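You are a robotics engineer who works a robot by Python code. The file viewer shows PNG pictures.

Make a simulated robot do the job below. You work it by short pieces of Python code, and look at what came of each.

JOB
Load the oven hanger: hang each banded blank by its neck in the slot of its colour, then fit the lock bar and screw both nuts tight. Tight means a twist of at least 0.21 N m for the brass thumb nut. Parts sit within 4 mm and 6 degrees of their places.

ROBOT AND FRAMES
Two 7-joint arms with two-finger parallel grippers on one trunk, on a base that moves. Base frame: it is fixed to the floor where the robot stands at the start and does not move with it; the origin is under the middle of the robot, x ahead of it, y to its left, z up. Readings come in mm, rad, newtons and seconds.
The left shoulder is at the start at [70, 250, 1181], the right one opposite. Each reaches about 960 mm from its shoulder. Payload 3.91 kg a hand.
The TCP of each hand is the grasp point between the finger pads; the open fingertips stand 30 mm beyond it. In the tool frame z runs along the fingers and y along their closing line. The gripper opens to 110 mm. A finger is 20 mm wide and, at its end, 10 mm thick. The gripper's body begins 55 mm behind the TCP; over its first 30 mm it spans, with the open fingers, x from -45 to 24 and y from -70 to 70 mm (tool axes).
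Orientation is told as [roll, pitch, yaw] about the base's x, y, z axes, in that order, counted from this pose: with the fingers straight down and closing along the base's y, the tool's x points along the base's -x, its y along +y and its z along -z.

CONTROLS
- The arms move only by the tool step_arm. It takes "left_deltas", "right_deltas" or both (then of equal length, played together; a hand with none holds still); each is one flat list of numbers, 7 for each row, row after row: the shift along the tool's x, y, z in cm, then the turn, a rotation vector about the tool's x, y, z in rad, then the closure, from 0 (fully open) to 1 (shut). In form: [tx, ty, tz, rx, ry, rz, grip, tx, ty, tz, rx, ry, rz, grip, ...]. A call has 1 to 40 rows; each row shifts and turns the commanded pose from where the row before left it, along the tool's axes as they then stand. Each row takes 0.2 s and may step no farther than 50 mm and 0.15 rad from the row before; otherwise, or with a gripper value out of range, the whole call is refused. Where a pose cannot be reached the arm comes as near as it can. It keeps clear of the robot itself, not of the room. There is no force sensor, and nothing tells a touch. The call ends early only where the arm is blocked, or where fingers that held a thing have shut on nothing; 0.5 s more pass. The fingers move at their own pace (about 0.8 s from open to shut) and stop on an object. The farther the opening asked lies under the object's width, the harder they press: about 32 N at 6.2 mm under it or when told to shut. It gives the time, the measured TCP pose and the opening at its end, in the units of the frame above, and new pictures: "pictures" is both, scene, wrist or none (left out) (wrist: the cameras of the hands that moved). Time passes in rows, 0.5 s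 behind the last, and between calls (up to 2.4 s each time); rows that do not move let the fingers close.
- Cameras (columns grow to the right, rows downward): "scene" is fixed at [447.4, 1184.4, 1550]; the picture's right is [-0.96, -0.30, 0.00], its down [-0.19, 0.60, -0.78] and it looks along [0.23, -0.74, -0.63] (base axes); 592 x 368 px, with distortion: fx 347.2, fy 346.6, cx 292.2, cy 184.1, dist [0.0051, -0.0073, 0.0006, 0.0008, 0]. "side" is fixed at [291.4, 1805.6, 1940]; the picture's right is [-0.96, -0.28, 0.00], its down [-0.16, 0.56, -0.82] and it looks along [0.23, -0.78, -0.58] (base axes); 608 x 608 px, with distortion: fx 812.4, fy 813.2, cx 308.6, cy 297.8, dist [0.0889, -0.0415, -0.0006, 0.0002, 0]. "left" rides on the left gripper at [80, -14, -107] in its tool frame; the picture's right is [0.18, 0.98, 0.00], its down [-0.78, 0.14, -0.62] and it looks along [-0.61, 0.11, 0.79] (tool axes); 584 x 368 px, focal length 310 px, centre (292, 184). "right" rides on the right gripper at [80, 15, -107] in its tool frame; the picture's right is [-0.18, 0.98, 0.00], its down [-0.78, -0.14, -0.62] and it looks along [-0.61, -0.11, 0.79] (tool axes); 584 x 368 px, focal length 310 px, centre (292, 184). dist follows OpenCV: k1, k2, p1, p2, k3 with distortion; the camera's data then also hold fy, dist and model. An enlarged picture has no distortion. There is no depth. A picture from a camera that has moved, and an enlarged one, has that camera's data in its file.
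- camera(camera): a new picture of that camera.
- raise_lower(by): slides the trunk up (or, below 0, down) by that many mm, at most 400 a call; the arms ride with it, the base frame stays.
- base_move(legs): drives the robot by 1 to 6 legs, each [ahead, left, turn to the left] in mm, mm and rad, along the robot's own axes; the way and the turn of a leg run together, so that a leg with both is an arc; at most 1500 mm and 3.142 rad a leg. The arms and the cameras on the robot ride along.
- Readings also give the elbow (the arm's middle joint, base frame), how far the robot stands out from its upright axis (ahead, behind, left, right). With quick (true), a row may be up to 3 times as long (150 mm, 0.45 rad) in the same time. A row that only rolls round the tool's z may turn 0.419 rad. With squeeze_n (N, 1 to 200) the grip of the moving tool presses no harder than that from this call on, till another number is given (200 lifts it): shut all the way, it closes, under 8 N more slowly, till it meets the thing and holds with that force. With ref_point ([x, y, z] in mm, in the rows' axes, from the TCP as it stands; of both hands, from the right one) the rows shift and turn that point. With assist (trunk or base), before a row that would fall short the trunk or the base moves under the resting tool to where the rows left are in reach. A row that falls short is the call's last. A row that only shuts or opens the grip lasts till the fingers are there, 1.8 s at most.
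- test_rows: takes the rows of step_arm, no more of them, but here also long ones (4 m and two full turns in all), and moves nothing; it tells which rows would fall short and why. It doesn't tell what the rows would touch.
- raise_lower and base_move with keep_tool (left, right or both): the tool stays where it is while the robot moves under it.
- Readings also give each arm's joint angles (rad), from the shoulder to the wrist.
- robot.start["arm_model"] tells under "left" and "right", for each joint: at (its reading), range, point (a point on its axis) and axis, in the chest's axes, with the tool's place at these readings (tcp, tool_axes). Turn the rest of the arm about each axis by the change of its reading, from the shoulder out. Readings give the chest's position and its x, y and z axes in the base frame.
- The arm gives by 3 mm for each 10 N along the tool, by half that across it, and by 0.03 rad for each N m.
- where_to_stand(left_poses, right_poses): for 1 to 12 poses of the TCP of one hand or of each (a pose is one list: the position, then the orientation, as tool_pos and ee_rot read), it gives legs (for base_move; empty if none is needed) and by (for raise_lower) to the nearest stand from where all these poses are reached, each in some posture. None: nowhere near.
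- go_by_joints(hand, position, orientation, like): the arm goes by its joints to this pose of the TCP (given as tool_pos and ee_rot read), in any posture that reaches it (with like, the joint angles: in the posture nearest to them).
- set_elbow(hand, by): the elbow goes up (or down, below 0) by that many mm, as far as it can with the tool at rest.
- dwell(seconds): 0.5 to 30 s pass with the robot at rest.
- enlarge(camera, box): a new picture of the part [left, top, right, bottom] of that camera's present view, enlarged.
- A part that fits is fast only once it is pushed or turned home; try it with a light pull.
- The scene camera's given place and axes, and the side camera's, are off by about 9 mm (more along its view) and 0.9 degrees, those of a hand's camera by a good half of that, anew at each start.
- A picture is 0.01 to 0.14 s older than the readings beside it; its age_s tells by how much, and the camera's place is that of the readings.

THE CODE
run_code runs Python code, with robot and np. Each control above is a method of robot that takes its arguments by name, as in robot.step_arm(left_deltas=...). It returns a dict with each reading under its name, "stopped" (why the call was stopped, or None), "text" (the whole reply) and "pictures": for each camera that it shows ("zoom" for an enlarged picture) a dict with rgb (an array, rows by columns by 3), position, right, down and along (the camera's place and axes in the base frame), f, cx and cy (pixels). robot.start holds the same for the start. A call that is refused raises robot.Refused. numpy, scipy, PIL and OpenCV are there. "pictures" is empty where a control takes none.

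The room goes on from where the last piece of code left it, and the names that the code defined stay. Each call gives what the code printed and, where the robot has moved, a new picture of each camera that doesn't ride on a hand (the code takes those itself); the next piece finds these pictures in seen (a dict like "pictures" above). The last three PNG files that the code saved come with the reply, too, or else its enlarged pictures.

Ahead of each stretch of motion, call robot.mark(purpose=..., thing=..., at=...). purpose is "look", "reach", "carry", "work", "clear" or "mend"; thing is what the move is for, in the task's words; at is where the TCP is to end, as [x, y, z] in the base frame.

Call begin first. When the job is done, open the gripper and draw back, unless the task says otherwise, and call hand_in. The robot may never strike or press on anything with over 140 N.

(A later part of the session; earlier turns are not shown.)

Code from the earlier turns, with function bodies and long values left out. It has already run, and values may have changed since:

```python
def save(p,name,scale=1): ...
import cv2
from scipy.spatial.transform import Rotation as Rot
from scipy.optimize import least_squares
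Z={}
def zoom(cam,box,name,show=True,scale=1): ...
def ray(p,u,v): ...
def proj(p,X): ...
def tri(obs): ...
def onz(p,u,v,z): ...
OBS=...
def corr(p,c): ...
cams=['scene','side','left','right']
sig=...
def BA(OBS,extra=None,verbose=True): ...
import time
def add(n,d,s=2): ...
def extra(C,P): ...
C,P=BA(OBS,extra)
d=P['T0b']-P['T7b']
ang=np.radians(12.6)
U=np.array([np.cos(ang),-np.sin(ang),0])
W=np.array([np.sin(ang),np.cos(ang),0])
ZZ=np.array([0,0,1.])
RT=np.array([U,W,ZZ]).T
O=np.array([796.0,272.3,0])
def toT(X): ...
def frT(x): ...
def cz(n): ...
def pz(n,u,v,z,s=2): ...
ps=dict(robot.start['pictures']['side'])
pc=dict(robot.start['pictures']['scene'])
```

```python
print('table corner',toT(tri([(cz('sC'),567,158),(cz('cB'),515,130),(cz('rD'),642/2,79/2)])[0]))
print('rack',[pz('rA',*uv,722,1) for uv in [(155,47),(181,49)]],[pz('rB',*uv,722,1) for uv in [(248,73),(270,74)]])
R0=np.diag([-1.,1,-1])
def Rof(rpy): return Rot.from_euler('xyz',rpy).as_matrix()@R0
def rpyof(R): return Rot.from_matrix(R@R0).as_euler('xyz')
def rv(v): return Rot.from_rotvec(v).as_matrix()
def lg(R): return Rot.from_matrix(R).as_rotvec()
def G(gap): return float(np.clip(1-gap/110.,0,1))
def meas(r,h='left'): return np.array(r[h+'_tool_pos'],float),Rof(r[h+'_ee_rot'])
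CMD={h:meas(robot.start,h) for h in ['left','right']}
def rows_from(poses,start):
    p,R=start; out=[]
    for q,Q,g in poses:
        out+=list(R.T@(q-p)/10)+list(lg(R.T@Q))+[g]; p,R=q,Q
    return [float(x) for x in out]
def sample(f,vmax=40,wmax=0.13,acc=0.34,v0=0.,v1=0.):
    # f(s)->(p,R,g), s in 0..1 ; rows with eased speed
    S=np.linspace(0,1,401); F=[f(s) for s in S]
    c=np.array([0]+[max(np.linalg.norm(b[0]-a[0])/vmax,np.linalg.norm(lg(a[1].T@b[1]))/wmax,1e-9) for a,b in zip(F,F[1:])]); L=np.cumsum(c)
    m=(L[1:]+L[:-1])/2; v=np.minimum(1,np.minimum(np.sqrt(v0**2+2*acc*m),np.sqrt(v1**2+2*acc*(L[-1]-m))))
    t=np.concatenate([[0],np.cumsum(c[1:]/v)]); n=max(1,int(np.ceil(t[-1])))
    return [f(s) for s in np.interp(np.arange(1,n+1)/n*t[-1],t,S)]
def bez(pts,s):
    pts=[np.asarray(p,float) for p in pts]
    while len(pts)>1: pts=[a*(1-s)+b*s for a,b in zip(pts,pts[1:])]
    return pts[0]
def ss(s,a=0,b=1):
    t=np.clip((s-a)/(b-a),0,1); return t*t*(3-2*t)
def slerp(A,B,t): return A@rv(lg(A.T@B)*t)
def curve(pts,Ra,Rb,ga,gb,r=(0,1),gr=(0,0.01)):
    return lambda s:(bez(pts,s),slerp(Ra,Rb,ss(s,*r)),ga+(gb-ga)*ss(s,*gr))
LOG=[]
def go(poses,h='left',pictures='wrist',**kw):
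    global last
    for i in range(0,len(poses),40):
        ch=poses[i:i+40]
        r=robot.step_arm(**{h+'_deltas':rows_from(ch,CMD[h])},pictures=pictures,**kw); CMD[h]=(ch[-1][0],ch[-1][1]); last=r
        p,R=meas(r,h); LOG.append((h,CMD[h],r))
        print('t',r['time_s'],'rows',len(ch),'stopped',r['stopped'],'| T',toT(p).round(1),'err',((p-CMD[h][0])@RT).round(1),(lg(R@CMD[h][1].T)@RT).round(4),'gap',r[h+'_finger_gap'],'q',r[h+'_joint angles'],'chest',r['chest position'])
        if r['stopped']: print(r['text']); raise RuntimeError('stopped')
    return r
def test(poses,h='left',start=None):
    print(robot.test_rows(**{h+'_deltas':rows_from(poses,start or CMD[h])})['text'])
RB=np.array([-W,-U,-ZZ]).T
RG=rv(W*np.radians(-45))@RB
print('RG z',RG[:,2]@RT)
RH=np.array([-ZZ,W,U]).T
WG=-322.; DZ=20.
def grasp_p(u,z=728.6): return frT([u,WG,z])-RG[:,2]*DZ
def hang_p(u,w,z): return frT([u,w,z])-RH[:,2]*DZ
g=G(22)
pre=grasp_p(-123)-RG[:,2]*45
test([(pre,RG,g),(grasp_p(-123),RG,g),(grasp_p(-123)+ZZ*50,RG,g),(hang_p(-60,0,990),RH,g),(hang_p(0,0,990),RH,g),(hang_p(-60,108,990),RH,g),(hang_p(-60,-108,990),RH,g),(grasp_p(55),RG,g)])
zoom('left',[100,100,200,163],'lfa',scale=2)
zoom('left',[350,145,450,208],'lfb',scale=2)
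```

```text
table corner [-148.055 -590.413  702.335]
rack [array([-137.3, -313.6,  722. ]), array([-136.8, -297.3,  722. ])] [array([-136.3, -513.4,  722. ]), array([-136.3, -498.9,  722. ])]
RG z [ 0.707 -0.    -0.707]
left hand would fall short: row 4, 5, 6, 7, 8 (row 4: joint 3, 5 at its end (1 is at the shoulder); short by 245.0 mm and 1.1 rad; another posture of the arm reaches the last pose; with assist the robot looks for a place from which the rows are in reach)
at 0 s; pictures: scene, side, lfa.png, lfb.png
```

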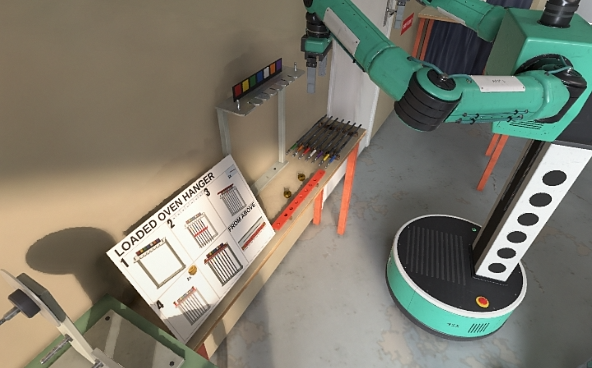

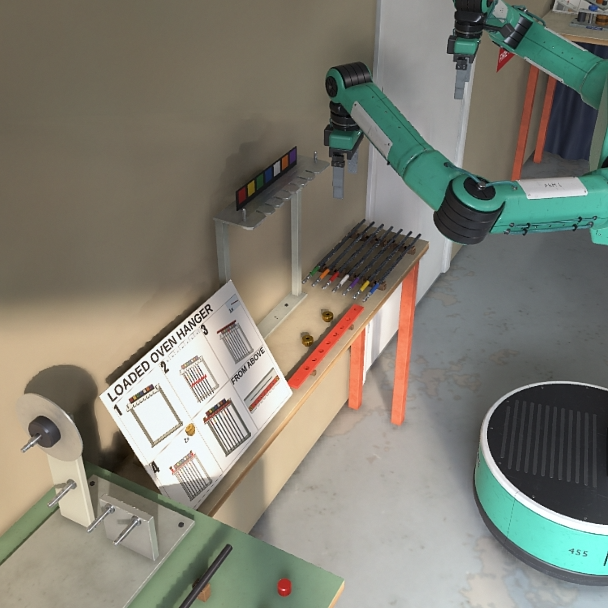

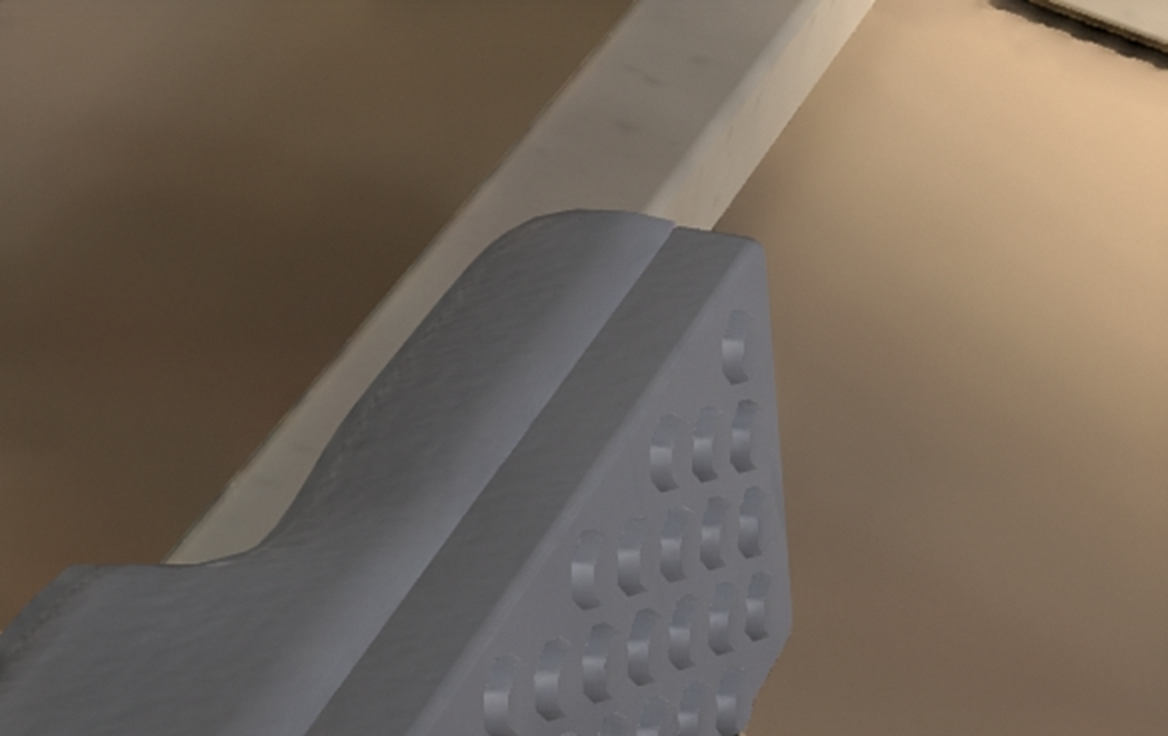

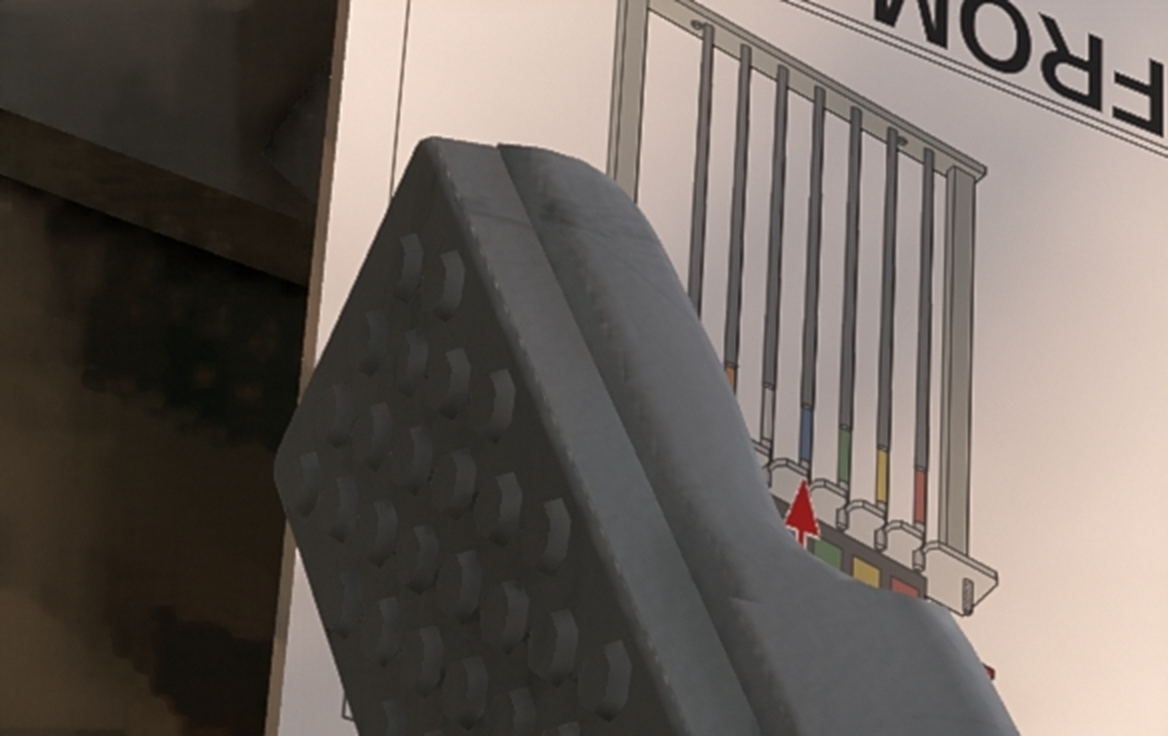

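```python
AM={h:{k:np.array(v,float) for k,v in robot.start['arm_model'][h].items()} for h in ['left','right']}
def fk(q,h='left',full=False):
    m=AM[h]; R=np.eye(3); t=np.zeros(3); pts=[];ax=[]
    for i in range(7):
        a=m['axis'][i]/np.linalg.norm(m['axis'][i]); p=m['point'][i]
        pts.append(R@p+t); ax.append(R@a)
        Ri=cv2.Rodrigues(a*(q[i]-m['at'][i]))[0]; t=t+R@(p-Ri@p); R=R@Ri
    p=R@m['tcp']+t; Q=R@m['tool_axes'].T
    return (p,Q,np.array(pts),np.array(ax)) if full else (p,Q)
def chest_of(r): return np.array(r['chest position'],float),np.array(r['chest axes'],float).T
CH0=chest_of(robot.start)
for h in AM:
    p,Q=fk(robot.start[h+'_joint angles'],h); print(CH0[0]+CH0[1]@p, robot.start[h+'_tool_pos'])
def jac(q,h):
    p,Q,pts,ax=fk(q,h,True); return p,Q,np.vstack([np.cross(ax,p-pts).T/300,ax.T]),pts
def ik(p,R,q,h='left',CH=CH0,n=60):
    pc=CH[1].T@(p-CH[0]); Rc=CH[1].T@R; q=np.array(q,float)
    for i in range(n):
        a,A,J,_=jac(q,h); e=np.concatenate([(pc-a)/300,cv2.Rodrigues(Rc@A.T)[0].ravel()])
        if np.linalg.norm(e)<1e-4: return q,True
        dq=J.T@np.linalg.solve(J@J.T+1e-4*np.eye(6),e); q+=dq*min(1,0.4/np.abs(dq).max())
    return q,False
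def marg(q,h): r=AM[h]['range']; return np.minimum(q-r[:,0],r[:,1]-q)
def wrap(q): return (np.asarray(q)+np.pi)%(2*np.pi)-np.pi
def family(p,R,h='left',CH=CH0,q3s=(-1.8,-1.4,-1.0,-0.6,-0.2)):
    out=[]
    for q3 in q3s:
        pc=CH[1].T@(p-CH[0]); Rc=CH[1].T@R
        def f(q):
            a,A=fk(q,h); return np.concatenate([(pc-a)/300,cv2.Rodrigues(Rc@A.T)[0].ravel(),[q[2]-q3]])
        best=None
        for s5,s6,s7 in [(-1.5,1,0),(0,1,2),(1.5,1,-2),(-2.5,.6,-1)]:
            q0=AM[h]['at'].copy(); q0[2]=q3; q0[4:]=s5,s6,s7
            s=least_squares(f,q0)
            if s.cost<1e-8: best=wrap(s.x);break
        if best is None: print('  none',q3); continue
        if best[5]<0: best[4:]=wrap([best[4]+np.pi,-best[5],best[6]+np.pi])
        el=CH[0]+CH[1]@fk(best,h,True)[2][3]
        print('  ',best.round(2),'flip',wrap([best[4]+np.pi,-best[5],best[6]+np.pi]).round(2),'elbow',el.round(0))
WG=-332.
for nm,p,R in [('blue',grasp_p(-123),RG),('green',grasp_p(55),RG),('hang-108',hang_p(0,-108,980),RH),('hang108',hang_p(0,108,980),RH),('pre108',hang_p(-50,108,980),RH)]:
    print(nm); family(p,R)
```

```text
[ 642.026  290.382 1172.333] [646.8, 291.7, 1170.3]
[ 465.672 -169.716 1228.23 ] [471.2, -170.0, 1227.0]
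blue
   [ 1.09  0.31 -1.8   1.66 -2.92  1.14  0.01] flip [ 0.22 -1.14 -3.13] elbow [410. 355. 998.]
   [ 0.77  0.32 -1.4   1.66 -3.06  1.19 -0.34] flip [ 0.08 -1.19  2.8 ] elbow [341. 358. 907.]
   [ 0.47  0.21 -1.    1.66  3.07  1.19 -0.71] flip [-0.07 -1.19  2.43] elbow [257. 315. 833.]
   [ 0.2  -0.06 -0.6   1.66  2.9   1.13 -1.15] flip [-0.24 -1.13  2.  ] elbow [164. 216. 793.]
   [ 0.02 -0.46 -0.2   1.66  2.75  0.98 -1.66] flip [-0.39 -0.98  1.48] elbow [ 97.  68. 825.]
green
   [ 1.19  0.04 -1.8   0.98 -2.61  0.75 -0.25] flip [ 0.53 -0.75  2.89] elbow [ 439.  247. 1027.]
   [ 0.99  0.05 -1.4   0.98 -2.81  0.84 -0.52] flip [ 0.34 -0.84  2.62] elbow [407. 249. 965.]
   [ 0.81 -0.02 -1.    0.98 -3.02  0.89 -0.8 ] flip [ 0.13 -0.89  2.34] elbow [365. 223. 912.]
   [ 0.66 -0.17 -0.6   0.98  3.04  0.89 -1.09] flip [-0.1  -0.89  2.05] elbow [322. 171. 880.]
   [ 0.57 -0.36 -0.2   0.98  2.82  0.84 -1.38] flip [-0.32 -0.84  1.76] elbow [287. 103. 878.]
hang-108
   [ 1.35  0.73 -1.8   1.7   2.61  0.87 -1.11] flip [-0.53 -0.87  2.03] elbow [ 373.  500. 1109.]
   [ 1.06  0.73 -1.4   1.7   2.62  0.75 -1.39] flip [-0.53 -0.75  1.75] elbow [ 343.  502. 1033.]
   [ 0.79  0.65 -1.    1.7   2.68  0.63 -1.73] flip [-0.46 -0.63  1.41] elbow [310. 478. 956.]
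   [ 0.55  0.45 -0.6   1.7   2.88  0.52 -2.27] flip [-0.26 -0.52  0.88] elbow [273. 413. 877.]
   [ 0.4   0.11 -0.2   1.7  -2.99  0.5  -3.1 ] flip [ 0.16 -0.5   0.04] elbow [241. 289. 821.]
hang108
   [ 1.37  0.97 -1.8   1.44  2.13  0.49 -0.56] flip [-1.02 -0.49  2.58] elbow [ 307.  568. 1128.]
   [ 1.11  0.97 -1.4   1.44  2.15  0.35 -0.78] flip [-0.99 -0.35  2.37] elbow [ 287.  568. 1075.]
   [ 0.85  0.91 -1.    1.44  2.33  0.21 -1.16] flip [-0.81 -0.21  1.98] elbow [ 271.  556. 1019.]
   [ 0.64  0.78 -0.6   1.44 -2.96  0.13 -2.39] flip [ 0.18 -0.13  0.75] elbow [258. 521. 956.]
   [ 0.51  0.54 -0.2   1.44 -2.17  0.31  2.78] flip [ 0.97 -0.31 -0.36] elbow [256. 450. 889.]
pre108
   [ 1.35  1.08 -1.8   1.6   2.15  0.53 -0.63] flip [-0.99 -0.53  2.51] elbow [ 268.  594. 1132.]
   [ 1.06  1.09 -1.4   1.6   2.18  0.4  -0.81] flip [-0.96 -0.4   2.33] elbow [ 249.  594. 1085.]
   [ 0.78  1.03 -1.    1.6   2.32  0.28 -1.11] flip [-0.82 -0.28  2.03] elbow [ 231.  585. 1033.]
   [ 0.54  0.9  -0.6   1.6   2.93  0.17 -1.93] flip [-0.21 -0.17  1.22] elbow [216. 556. 969.]
   [ 0.39  0.65 -0.2   1.6  -2.3   0.29  3.01] flip [ 0.84 -0.29 -0.13] elbow [210. 487. 891.]
at 0 s; pictures: none, as the robot has not moved
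```

```python
RA=np.array([W,U,-ZZ]).T
RG=rv(W*np.radians(-45))@RA
RH=np.array([ZZ,-W,U]).T
WG=-335.
q0=np.array(robot.start['left_joint angles'])
pre=grasp_p(-123)-RG[:,2]*60+ZZ*20
q1,ok=ik(pre,RG,[0.9,0.35,-1.4,1.7,0.1,-1.2,-0.3]); print(q1,ok,toT(pre))
GP=np.array([[x,y,z] for x in(-10,10) for y in(-65,65) for z in (30,)]+[[x,y,z] for x in(-45,24) for y in(-70,70) for z in (-55,-105)]+[[108,-14,-125],[80,-14,-95]],float)
for s in np.linspace(0,1,11):
    q=q0+(q1-q0)*s; p,Q,pts,_=fk(q,'left',True); X=toT(CH0[0]+(p+GP@Q.T)@CH0[1].T)
    print(round(s,1),'tcp',toT(CH0[0]+CH0[1]@p).round(0),'min',X.min(0).round(0),'max',X.max(0).round(0),'wrist',toT(CH0[0]+CH0[1]@pts[5]).round(0))
print('right hand',toT(robot.start['right_tool_pos']))
for nm,p,R in [('bar',frT([-119,0,738]),RA),('bar up',frT([0,0,1135]),RA)]:
    print(nm); family(p,R,q3s=(-1.8,-1.4,-1.0))
```

```text
[ 0.843  0.379 -1.435  1.89   0.14  -1.37  -0.292] True [-179.569 -335.     805.169]
0.0 tcp [-154.  -16. 1172.] min [-257.  -90. 1142.] max [ -95.   62. 1297.] wrist [-154.  -16. 1362.]
0.1 tcp [-125. -107. 1127.] min [-233. -177. 1077.] max [ -65.    2. 1251.] wrist [-142.  -49. 1307.]
0.2 tcp [-110. -196. 1102.] min [-215. -261. 1038.] max [ -45.  -66. 1230.] wrist [-137.  -82. 1252.]
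0.3 tcp [-102. -270. 1093.] min [-195. -319. 1028.] max [ -34. -141. 1223.] wrist [-139. -116. 1198.]
0.4 tcp [ -92. -323. 1093.] min [-193. -360. 1034.] max [ -25. -203. 1221.] wrist [-148. -150. 1147.]
0.5 tcp [ -79. -352. 1086.] min [-191. -408. 1031.] max [  -7. -221. 1203.] wrist [-164. -183. 1100.]
0.6 tcp [ -65. -362. 1062.] min [-192. -427.  999.] max [   5. -234. 1160.] wrist [-186. -216. 1057.]
0.7 tcp [ -59. -359. 1016.] min [-192. -422.  937.] max [  -2. -221. 1091.] wrist [-212. -247. 1019.]
0.8 tcp [ -72. -351.  949.] min [-187. -401.  879.] max [ -39. -211. 1042.] wrist [-243. -278.  986.]
0.9 tcp [-112. -342.  874.] min [-244. -393.  802.] max [ -56. -213.  987.] wrist [-277. -307.  960.]
1.0 tcp [-180. -335.  805.] min [-303. -380.  738.] max [-112. -227.  929.] wrist [-314. -335.  939.]
right hand [-220.493 -502.501 1227.   ]
bar
   [ 1.3   0.63 -1.8   1.18 -1.64  1.13  1.94] flip [ 1.51 -1.13 -1.2 ] elbow [ 391.  468. 1087.]
   [ 1.09  0.63 -1.4   1.18 -1.89  1.31  1.91] flip [ 1.25 -1.31 -1.24] elbow [ 367.  470. 1028.]
   [ 0.88  0.57 -1.    1.18 -2.15  1.49  1.82] flip [ 0.99 -1.49 -1.32] elbow [344. 450. 969.]
bar up
   [ 1.84  0.34 -1.8   0.66 -1.31  1.68  1.66] flip [ 1.83 -1.68 -1.48] elbow [ 440.  365. 1278.]
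   [ 1.71  0.35 -1.4   0.66 -1.66  1.81  1.67] flip [ 1.48 -1.81 -1.47] elbow [ 448.  366. 1239.]
   [ 1.6   0.3  -1.    0.66 -2.03  1.93  1.63] flip [ 1.11 -1.93 -1.51] elbow [ 456.  352. 1202.]
at 0 s; pictures: none, as the robot has not moved
```

```python
def boxpts(x,y,z,n=4): return np.array([[a,b,c] for a in np.linspace(*x,n) for b in np.linspace(*y,n) for c in np.linspace(*z,n)])
def grip_pts(gap):
    return np.vstack([boxpts((-10,10),(gap/2,gap/2+14),(-55,30)),boxpts((-10,10),(-gap/2-14,-gap/2),(-55,30)),boxpts((-24,24),(-65,65),(-105,-55)),boxpts((-45,-24),(-25,25),(-105,-65)),boxpts((65,108),(-32,4),(-138,-95))])
def dbox(X,lo,hi): return np.linalg.norm(np.maximum(0,np.maximum(np.array(lo)-X,X-np.array(hi))),axis=1).min()
OBST={'plate':([-30,-175,1098],[66,175,1105]),'studs':([-5,-160,1104],[5,160,1134]),'board':([35,-128,1104],[39,128,1150]),'postR':([44,-172,700],[66,-150,1100]),'wall':([86,-3000,0],[200,3000,3000]),'table':([-148,-592,670],[86,700,702]),'sheet':([-126,184,700],[25,620,970])}
for pre in [grasp_p(-123)-RG[:,2]*60+ZZ*20,grasp_p(-123)-RG[:,2]*90]:
  for q3 in (-1.8,-1.4,-1.0):
    q1,ok=ik(pre,RG,[0.9-(q3+1.4)*.75,0.35,q3,1.7,0.1,-1.2,-0.3-(q3+1.4)*.9])
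    D={k:1e9 for k in OBST}
    for s in np.linspace(0,1,41):
        q=q0+(q1-q0)*s; p,Q=fk(q); X=toT(CH0[0]+[4.8,1.3,-2]+(p+grip_pts(110)@Q.T)@CH0[1].T)
        for k in D: D[k]=min(D[k],round(dbox(X,*OBST[k])))
    print(q1.round(2),D)
```

```text
[ 1.17  0.37 -1.8   1.89  0.28 -1.3   0.03] {'plate': 47, 'studs': 63, 'board': 104, 'postR': 113, 'wall': 86, 'table': 55, 'sheet': 215}
[ 0.84  0.38 -1.44  1.89  0.14 -1.37 -0.29] {'plate': 43, 'studs': 59, 'board': 102, 'postR': 109, 'wall': 73, 'table': 53, 'sheet': 215}
[ 0.54  0.29 -1.09  1.89 -0.01 -1.39 -0.62] {'plate': 43, 'studs': 59, 'board': 101, 'postR': 111, 'wall': 71, 'table': 53, 'sheet': 215}
[ 1.15  0.38 -1.81  1.95  0.25 -1.35  0.05] {'plate': 49, 'studs': 65, 'board': 107, 'postR': 118, 'wall': 97, 'table': 66, 'sheet': 215}
[ 0.82  0.4  -1.45  1.95  0.12 -1.41 -0.27] {'plate': 44, 'studs': 61, 'board': 104, 'postR': 114, 'wall': 85, 'table': 65, 'sheet': 215}
[ 0.51  0.31 -1.1   1.95 -0.03 -1.42 -0.61] {'plate': 44, 'studs': 61, 'board': 103, 'postR': 113, 'wall': 84, 'table': 66, 'sheet': 215}
at 0 s; pictures: none, as the robot has not moved
```

```python
pre=grasp_p(-123)-RG[:,2]*75+ZZ*10
q1,ok=ik(pre,RG,[0.9,0.35,-1.4,1.7,0.1,-1.2,-0.3])
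robot.mark(purpose='reach',thing='blue banded blank',at=grasp_p(-123).tolist())
r=robot.go_by_joints(hand='left',position=pre.tolist(),orientation=rpyof(RG).tolist(),like=q1.tolist()); last=r
print(r['text']); CMD['left']=(pre,RG)
p,R=meas(r); print((p-pre)@RT,lg(R@RG.T)@RT)
def cam(c,name=None,scale=2):
    p=robot.camera(camera=c)['pictures'][c]; p['cam']=c
    if name: Z[name]=p; save(p,name+'.png',scale)
    return p
pl=cam('left','l1')
```

```text
time_s: 5.4
left_tool_pos: [537.2, -13.7, 805.8]
left_ee_rot: [0.786, -0.001, -1.798]
left_finger_gap: 110.1
left_joint angles: [0.808, 0.387, -1.419, 1.93, 0.11, -1.395, -0.304]
left_elbow: [346.3, 382.7, 922.3]
right_tool_pos: [471.7, -168.8, 1228.4]
right_ee_rot: [0.0, 0.003, 0.001]
right_finger_gap: 109.9
right_joint angles: [1.775, 0.689, -1.152, 1.939, -1.197, 2.011, -1.775]
right_elbow: [386.0, -489.0, 1255.3]
trunk travel left (down, up): [-616.0, 324.0]
robot x, y, heading: [1.4, -0.2, -0.001]
stands out: [605.0, 290.0, 450.0, 571.0]
chest position: [4.3, -0.4, 1182.4]
chest axes: [[1.0, 0.0, -0.0037], [0.0, 1.0, 0.0006], [0.0037, -0.0006, 1.0]]
[-0.003 -0.568  0.025] [-0.001 -0.001 -0.007]
at 5 s; pictures: scene, side, l1.png
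```

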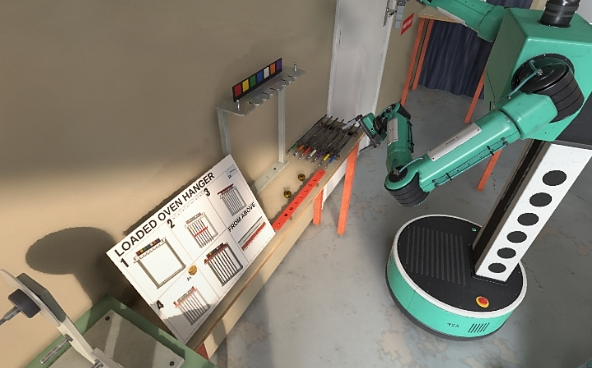

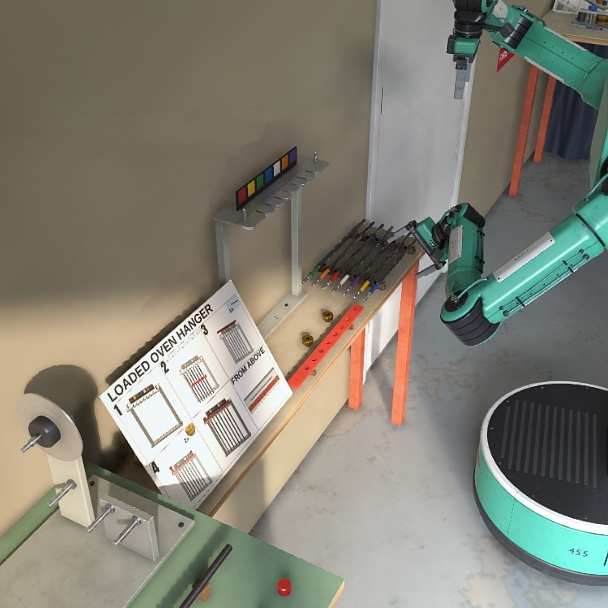

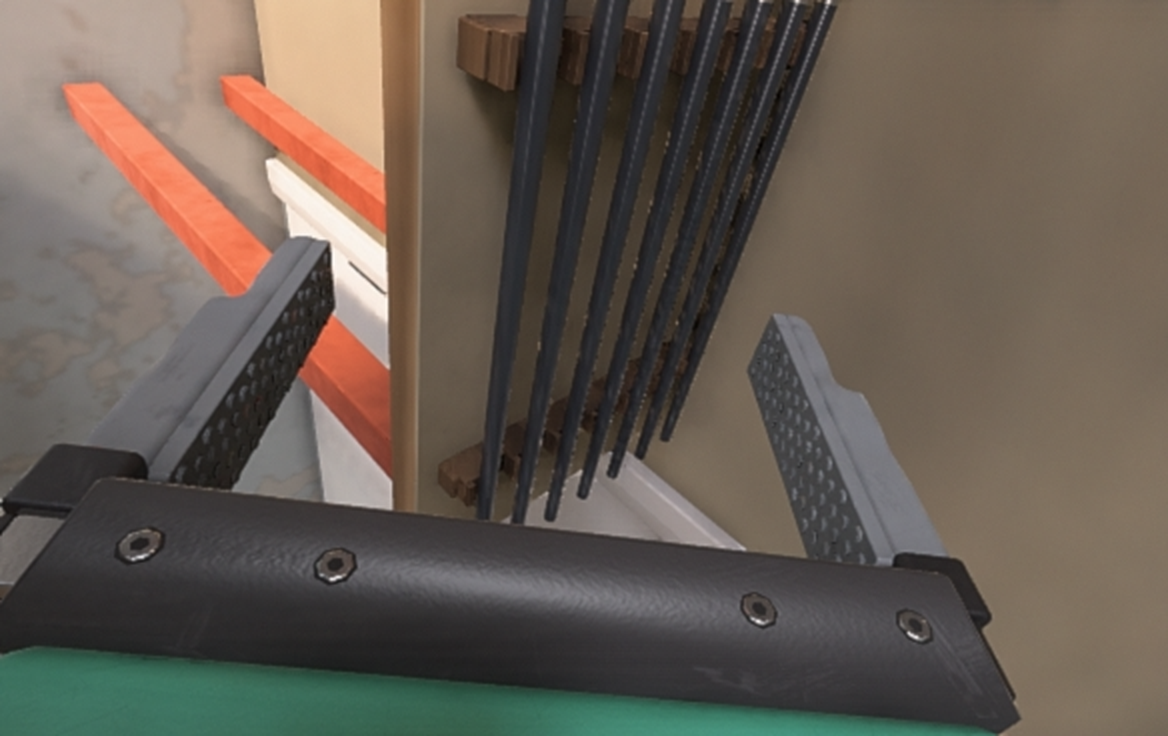

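```python
ST={'start':robot.start,'p1':last}
print({k:v for k,v in pl.items() if k!='rgb'})
for nm,pp in (('start',Z['lA']),('p1',pl)):
    p,R=meas(ST[nm]); print(R.T@(pp['position']-p),R.T@pp['right'],R.T@pp['down'],R.T@pp['along'])
zoom('left',[210,170,370,271],'l1a',scale=2)
zoom('left',[215,0,425,132],'l1b',scale=2)
zoom('side',[350,200,460,310],'s1a',scale=2)
```

```text
{'position': array([472.1,  83.5, 871.2]), 'right': array([0.717, 0.019, 0.696]), 'down': array([-0.502, -0.679,  0.535]), 'along': array([ 0.483, -0.733, -0.478]), 'f': 309.8, 'cx': 292.0, 'cy': 184.0, 'age_s': 0.017, 'cam': 'left'}
[  79.452  -15.848 -106.546] [0.176 0.984 0.   ] [-0.774  0.139 -0.617] [-0.608  0.109  0.787]
[  79.972  -13.966 -106.641] [ 0.18   0.984 -0.001] [-0.776  0.141 -0.615] [-0.605  0.111  0.788]
at 5 s; pictures: l1a.png, l1b.png, s1a.png
```

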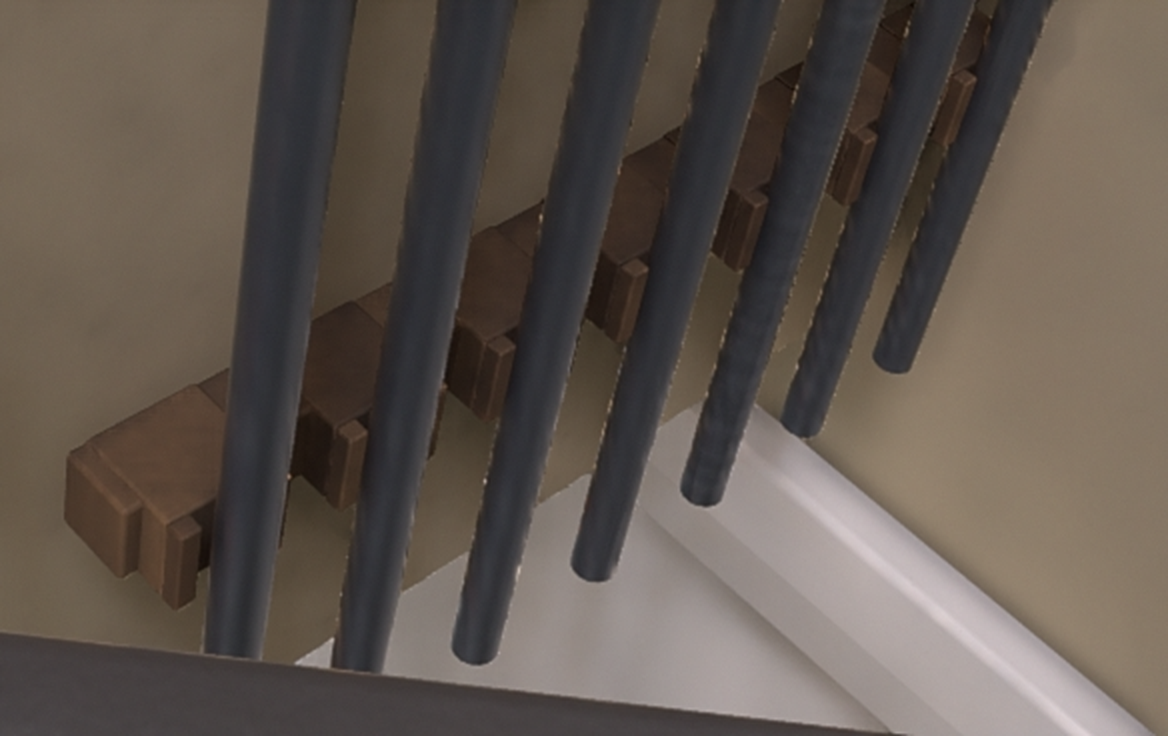

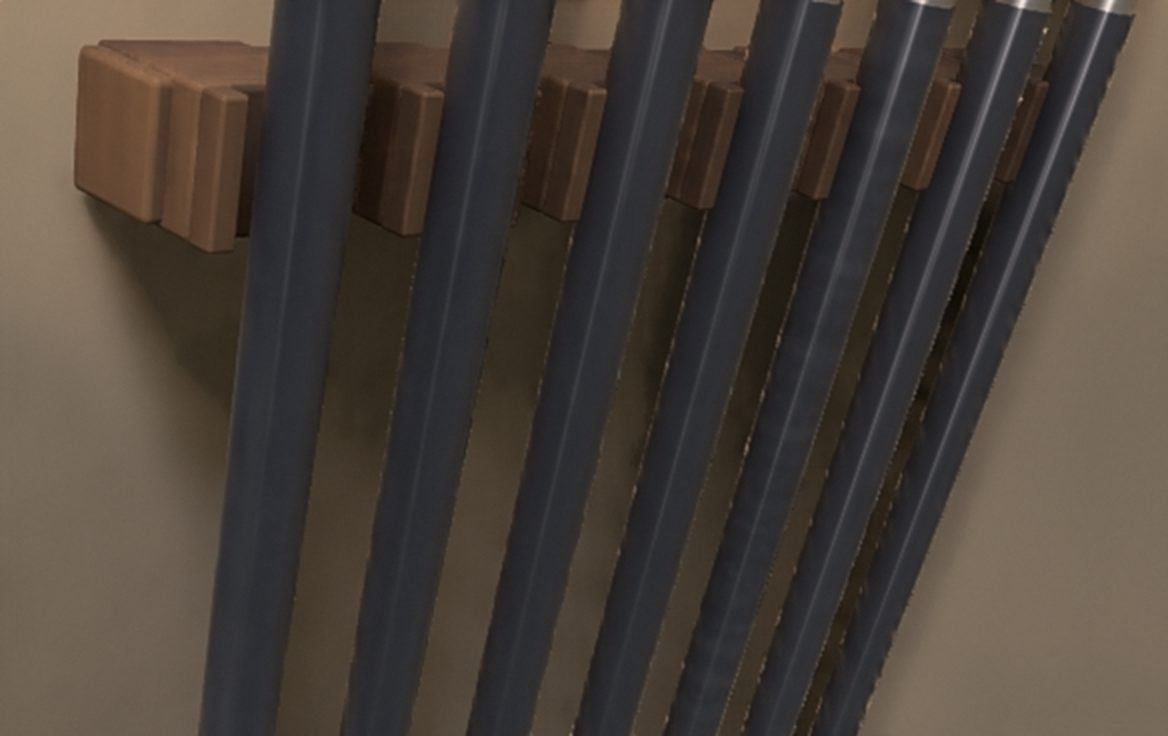

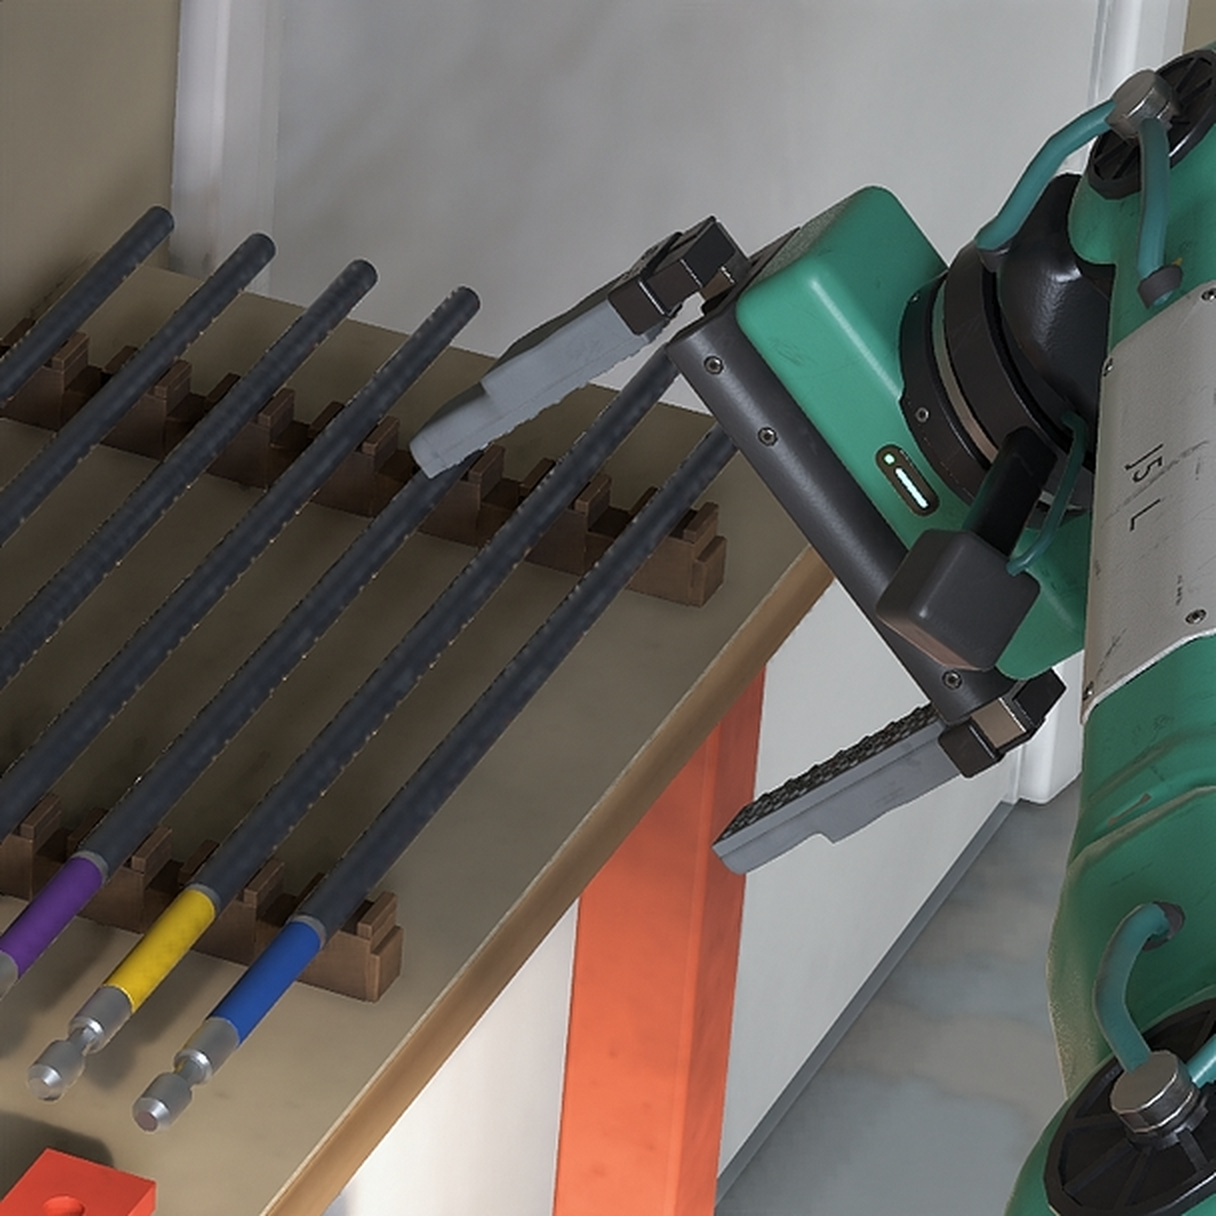

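```python
zoom('scene',[310,105,400,168],'c1a',scale=2)
zoom('right',[330,0,480,95],'r1a',scale=2)
```

```text
at 5 s; pictures: c1a.png, r1a.png
```

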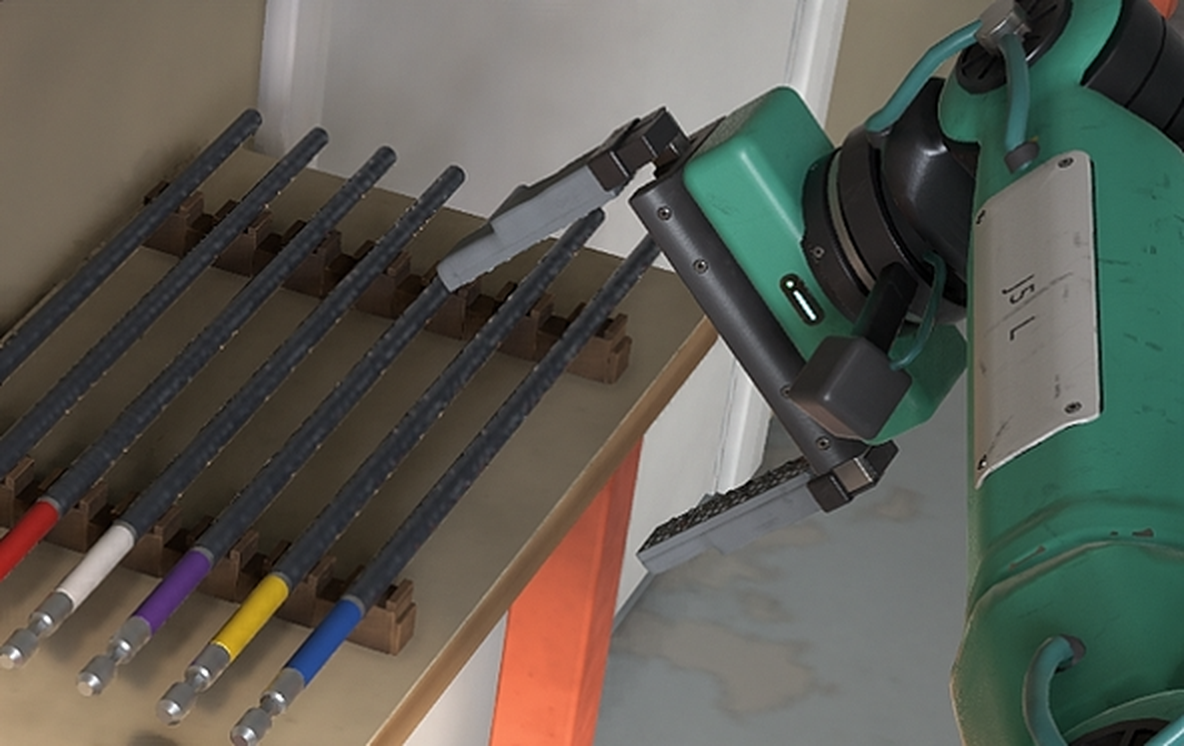

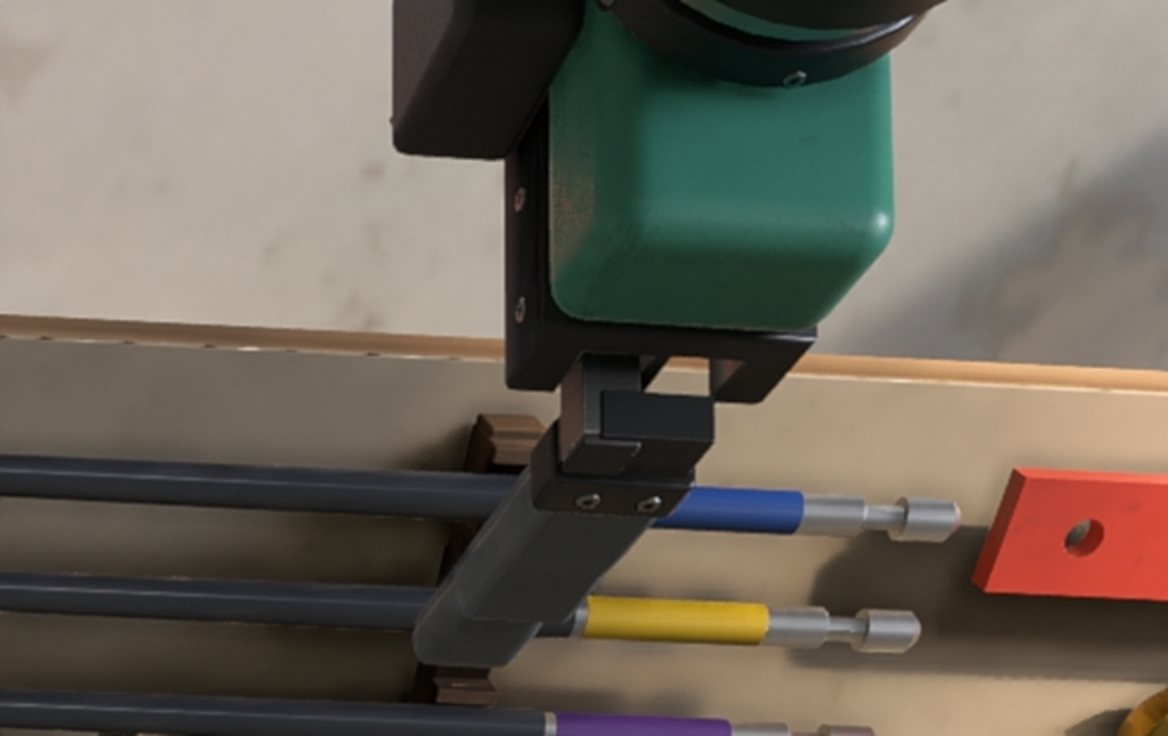

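```python
print(Z['rA']['position'],Z['r1a']['position'],Z['rA']['along'],Z['r1a']['along'],Z['rA']['right'],Z['r1a']['right'])
for n in Z: Z[n]['st']='p1' if n in('l1','l1a','l1b','s1a','c1a','r1a') else 'start'
def orth(B): u,_,v=np.linalg.svd(B); return u@v
def axes(p): return orth(np.array([p['right'],p['down'],p['along']]).T)
def nominal(h):
    s=-1 if h=='left' else 1
    pos=np.array([80,14.5*s,-107.]); a=np.array([-.6062,-.1099*s,.7877]); a/=np.linalg.norm(a)
    r=np.array([-s*.1783,.984,0]); r/=np.linalg.norm(r); return pos,orth(np.array([r,np.cross(a,r),a]).T)
def tool_from_cam(p):
    mp,mB=nominal(p['cam']); R=axes(p)@mB.T; return p['position']-R@mp,R
TOBS={}
def addt(n,d,s=2):
    for k,(u,v) in d.items(): TOBS.setdefault(k,[]).append((n,u/s,v/s))
TP={'A':([22,50,-65],8),'B':([22,28,-65],8),'C':([22,-28,-65],8),'D':([22,-50,-65],8),'f+-':([10,-55,30],.4),'f--':([-10,-55,30],.4),'f++':([10,55,30],.4),'f-+':([-10,55,30],.4),'E':([-5,70,-45],8),'F':([5,70,-45],8),'Fl':([0,32,-108],8)}
addt('l1',dict(D=(140,545),C=(335,565),B=(758,609),A=(914,626)))
addt('s1a',{'A':(714,364),'B':(767,436),'D':(952,680),'f+-':(713,847),'f++':(431,478)})
addt('c1a',{'A':(664,214),'B':(701,267),'D':(823,443),'f+-':(638,555),'f++':(450,292)})
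addt('sH',dict(A=(627,783),B=(648,748),C=(696,663),D=(716,630),E=(480,873),F=(527,879),Fl=(567,583)))
addt('cG',dict(B=(630,409),D=(675,336),E=(511,484),F=(543,488),Fl=(578,274)))
addt('r1a',dict(E=(588,500),F=(649,504),Fl=(795,78)))
addt('lfa',{'f+-':(762,243),'f--':(791,633)}); addt('lfb',{'f++':(430,140),'f-+':(275,468)})
add('l1a',dict(tl_purple=(476,648),tl_white=(594,566),tl_red=(702,491),tl_orange=(802,422),tl_green=(893,358),rk2a=(124,514),rk2b=(120,577),rk2c=(68,456)))
add('l1b',dict(rk1a=(160,84),rk1b=(148,222),rk1c=(80,48)))
add('s1a',dict(rk1a=(379,953),rk1b=(402,928),rk1c=(377,1002),rk2a=(706,558),rk2b=(725,539),rk2c=(702,606)))
add('c1a',dict(rk1a=(399,623),rk1b=(415,604),rk1c=(396,655),rk2a=(619,354),rk2b=(632,340),rk2c=(614,383)))
from scipy.sparse import lil_matrix
def BA2(extra=None,verbose=1):
    wk=list(OBS); tk=list(TOBS)
    sts=sorted({('left',Z[n]['st']) for k in tk for n,_,_ in TOBS[k]}|{(Z[n]['cam'],Z[n]['st']) for D in (OBS,TOBS) for k in D for n,_,_ in D[k] if Z[n]['cam'] in('left','right')})
    S0={}
    for h,s in sts:
        a=meas(ST[s],h); cs=[p for p in Z.values() if p['cam']==h and p['st']==s]
        if cs: b=tool_from_cam(cs[0]); a=((a[0]+b[0])/2,slerp(a[1],b[1],.5))
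        S0[h,s]=a
    X0=[P[k] if k in P else tri([(corr(Z[n],C[Z[n]['cam']]),u,v) for n,u,v in OBS[k]])[0] for k in wk]
    x0=np.concatenate([np.concatenate([C[c] for c in cams]),np.zeros(6*len(sts)),np.ravel([TP[k][0] for k in tk]),np.ravel(X0)])
    by={}
    for i,k in enumerate(wk):
        for n,u,v in OBS[k]: by.setdefault(n,[]).append((0,i,u,v,k))
    for i,k in enumerate(tk):
        for n,u,v in TOBS[k]: by.setdefault(n,[]).append((1,i,u,v,k))
    AX={n:axes(Z[n]) for n in by}; NM={h:nominal(h) for h in('left','right')}
    rod=lambda v:cv2.Rodrigues(np.array(v))[0]
    def unpack(x):
        Cc={c:x[6*i:6*i+6] for i,c in enumerate(cams)}; o=24
        S={k:(S0[k][0]+x[o+6*i:o+6*i+3],rod(x[o+6*i+3:o+6*i+6])@S0[k][1]) for i,k in enumerate(sts)}; o+=6*len(sts)
        return Cc,S,x[o:o+3*len(tk)].reshape(-1,3),x[o+3*len(tk):].reshape(-1,3)
    def res(x,rep=False):
        Cc,S,Tt,Pw=unpack(x); r=[Cc[c]/np.array(sig[c]) for c in cams]
        r.append((x[24:24+6*len(sts)].reshape(-1,6)/[.5,.5,.5,.001,.001,.001]).ravel())
        r+=[(Tt[i]-TP[k][0])/TP[k][1] for i,k in enumerate(tk)]
        for n,L in by.items():
            p=Z[n]; c=Cc[p['cam']]
            if p['cam'] in NM: tp,tR=S[p['cam'],p['st']]; pos=tp+tR@NM[p['cam']][0]; B=tR@NM[p['cam']][1]
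            else: pos,B=p['position'],AX[n]
            pos=pos+B@c[:3]; B=B@rod(c[3:])
            X=np.array([Pw[i] if t==0 else S['left',p['st']][0]+S['left',p['st']][1]@Tt[i] for t,i,_,_,_ in L])
            d=(X-pos)@B; e=d[:,:2]/d[:,2:]*p['f']+[p['cx'],p['cy']]-np.array([l[2:4] for l in L])
            e=e/np.hypot(0.5,0.12*p['f']/d[:,2:]); r.append(e.ravel())
            if rep:
                bad=[(l[4],ee.round(1).tolist()) for l,ee in zip(L,e) if np.abs(ee).max()>2]
                if bad: print(n,bad)
        Td=dict(zip(tk,Tt))
        r.append(np.concatenate([(Td['A']-Td['D']*[1,-1,1]),(Td['B']-Td['C']*[1,-1,1]),(Td['E']-Td['F']*[-1,1,1]),[Td['Fl'][0]]])/0.1)
        if extra: r.append(np.array(extra(Cc,dict(zip(wk,Pw)))))
        return np.concatenate(r)
    s=least_squares(res,x0,loss='soft_l1',x_scale='jac',max_nfev=40)
    Cc,S,Tt,Pw=unpack(s.x); res(s.x,True); print('rms',np.sqrt(np.mean(s.fun**2)))
    for c in cams: print(c,Cc[c][:3].round(1),Cc[c][3:].round(4))
    for i,k in enumerate(sts): print(k,s.x[24+6*i:30+6*i])
    return Cc,dict(zip(wk,Pw)),dict(zip(tk,Tt)),S
C,P,TT,SS=BA2(extra)
print({k:v.round(1).tolist() for k,v in TT.items()})
for k in ['nut1','nut2','bs1','bs2','hd_blue','tl_blue','hd_yellow','hd_green','tl_green','T0b','T3b','T4a','T7a','S4','rk1a','rk1b','rk1c']: print(k,toT(P[k]).round(1))
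```

```text
[ 391.  -154.7 1335.5] [ 391.6 -155.7 1334.9] [ 0.605 -0.111 -0.788] [ 0.604 -0.11  -0.789] [ 0.177  0.984 -0.003] [ 0.177  0.984 -0.001]
sC [('nut1', [-0.2, 3.0]), ('bs1', [-0.2, 2.2]), ('tl_purple', [2.9, 1.0])]
lA [('nut1', [-1.6, 2.4])]
cB [('hd_white', [1.0, 2.4])]
rA [('hd_white', [0.3, 3.1])]
l1a [('rk2a', [-3.4, 0.8]), ('rk2b', [-22.5, 0.8])]
s1a [('rk2a', [-15.0, 0.5]), ('rk2b', [-5.7, 0.2]), ('rk2c', [-14.5, -0.1])]
c1a [('rk2a', [-16.2, -2.6]), ('rk2b', [-11.7, -1.3]), ('rk2c', [-15.3, 0.1])]
l1b [('rk1a', [2.1, 0.2])]
l1 [('D', [5.7, 1.0]), ('C', [5.1, 0.5]), ('B', [16.9, 1.0]), ('A', [19.7, 0.9])]
sH [('B', [-0.1, 2.1]), ('A', [0.6, 2.9]), ('E', [7.5, 13.1]), ('F', [6.1, 12.9]), ('Fl', [-9.2, -1.3])]
cG [('B', [0.3, -4.4]), ('E', [5.3, 11.1]), ('F', [5.2, 11.2]), ('Fl', [-6.5, -2.4])]
r1a [('Fl', [-3.0, 0.4])]
rms 2.762722397866792
scene [-1.2  1.  -8.9] [-0.019  0.008 -0.009]
side [-4.7 -2.8  5.1] [0.007 0.003 0.003]
left [ 4.6 -4.4 -2.7] [-0.014  0.003 -0.003]
right [-0.9  0.8  4. ] [-0.002  0.004 -0.002]
('left', 'p1') [ 3.234 -0.745  3.641 -0.    -0.008 -0.002]
('left', 'start') [ 0.449 -2.392  2.473 -0.001 -0.001 -0.003]
('right', 'p1') [ 0.007  0.506 -0.088  0.001  0.     0.001]
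('right', 'start') [-0.113 -0.348  0.05  -0.     0.    -0.   ]
{'D': [21.9, -46.4, -66.7], 'C': [21.8, -26.3, -66.6], 'B': [21.8, 25.2, -66.6], 'A': [21.9, 46.1, -66.7], 'f+-': [6.7, -57.7, 28.1], 'f++': [5.4, 54.8, 29.5], 'E': [-5.8, 69.5, -47.6], 'F': [5.3, 69.5, -47.6], 'Fl': [0.5, 34.2, -110.8], 'f--': [-11.0, -57.1, 25.8], 'f-+': [-14.1, 54.6, 29.6]}
nut1 [ -64.9 -103.6  720.2]
nut2 [-68.    7.8 720.9]
bs1 [-119.2 -154.9  722.3]
bs2 [-119.4  155.7  721.9]
hd_blue [-123.5 -191.2  727.5]
tl_blue [-123.2 -576.1  726.8]
hd_yellow [ -96.  -190.5  728.3]
hd_green [  55.2 -190.6  727.9]
tl_green [  55.8 -576.3  727.3]
T0b [ -30.   116.7 1104.1]
T3b [ -30.2    8.9 1104.1]
T4a [ -30.2   -8.  1104.1]
T7a [ -30.2 -116.3 1104.1]
S4 [   2.7   -3.  1104.1]
rk1a [-137.7 -291.7  717.3]
rk1b [-137.4 -305.9  716.4]
rk1c [-137.9 -291.7  703.4]
at 5 s; pictures: none, as the robot has not moved
```

```python
_ls=least_squares
def least_squares(f,x0,**kw):
    if kw.get('loss')=='soft_l1':
        x0=_ls(f,x0,method='lm',max_nfev=8*len(x0)).x
    return _ls(f,x0,**kw)
t0=time.time()
C,P,TT,SS=BA2(extra); print(time.time()-t0)
print({k:v.round(1).tolist() for k,v in TT.items()})
KEY=['nut1','nut2','bs1','bs2','hd_blue','tl_blue','hd_yellow','hd_green','tl_green','T0b','T3b','T4a','T7a','S4','rk1a','rk1b','rk1c','rk2a']
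for k in KEY: print(k,toT(P[k]).round(1))
```

```text
sC [('nut1', [-0.3, 3.1]), ('bs1', [-0.3, 2.2])]
lA [('nut1', [-1.7, 2.0])]
cB [('hd_white', [0.9, 2.4])]
rA [('hd_white', [0.6, 3.0])]
s1a [('rk2a', [0.1, 3.1])]
sH [('Fl', [-2.1, -0.3])]
cG [('B', [-0.2, -5.2])]
rms 1.4039351252064933
scene [ 3.8  6.3 -6. ] [-0.02   0.006 -0.017]
side [ 2.3  1.6 11. ] [ 0.006  0.001 -0.005]
left [ 6.8 -7.2 -2.1] [-0.01   0.006 -0.006]
right [-0.9 -1.6 10.6] [ 0.001  0.013 -0.006]
('left', 'p1') [-0.414  0.251  0.175 -0.     0.     0.   ]
('left', 'start') [ 0.567 -0.235 -0.049  0.    -0.001 -0.   ]
('right', 'p1') [ 0.138 -0.05  -0.005 -0.    -0.     0.   ]
('right', 'start') [-0.137  0.026 -0.066  0.     0.     0.   ]
5.394540548324585
{'D': [22.6, -45.9, -63.4], 'C': [22.6, -25.3, -63.2], 'B': [22.6, 25.3, -63.2], 'A': [22.6, 46.0, -63.4], 'f+-': [9.6, -55.5, 29.8], 'f++': [9.7, 55.8, 29.9], 'E': [-5.6, 72.3, -48.6], 'F': [5.5, 72.3, -48.6], 'Fl': [3.0, 33.2, -106.2], 'f--': [-9.8, -55.5, 30.0], 'f-+': [-9.6, 55.7, 30.0]}
nut1 [-69.7 -99.2 716.8]
nut2 [-73.7  11.9 717.6]
bs1 [-123.3 -151.   719. ]
bs2 [-126.   158.8  718.6]
hd_blue [-127.3 -187.3  724.1]
tl_blue [-124.2 -570.4  724.1]
hd_yellow [ -99.9 -186.3  724.8]
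hd_green [  50.5 -184.9  724.1]
tl_green [  53.7 -568.9  723.6]
T0b [ -34.7  121.3 1098.6]
T3b [ -33.9   13.6 1098.6]
T4a [ -33.8   -3.3 1098.6]
T7a [ -32.9 -111.5 1098.6]
S4 [  -1.3    2.2 1098.5]
rk1a [-140.2 -288.5  713.8]
rk1b [-139.7 -302.6  713. ]
rk1c [-140.4 -288.6  699.9]
rk2a [-138.7 -493.4  713.5]
at 5 s; pictures: none, as the robot has not moved
```

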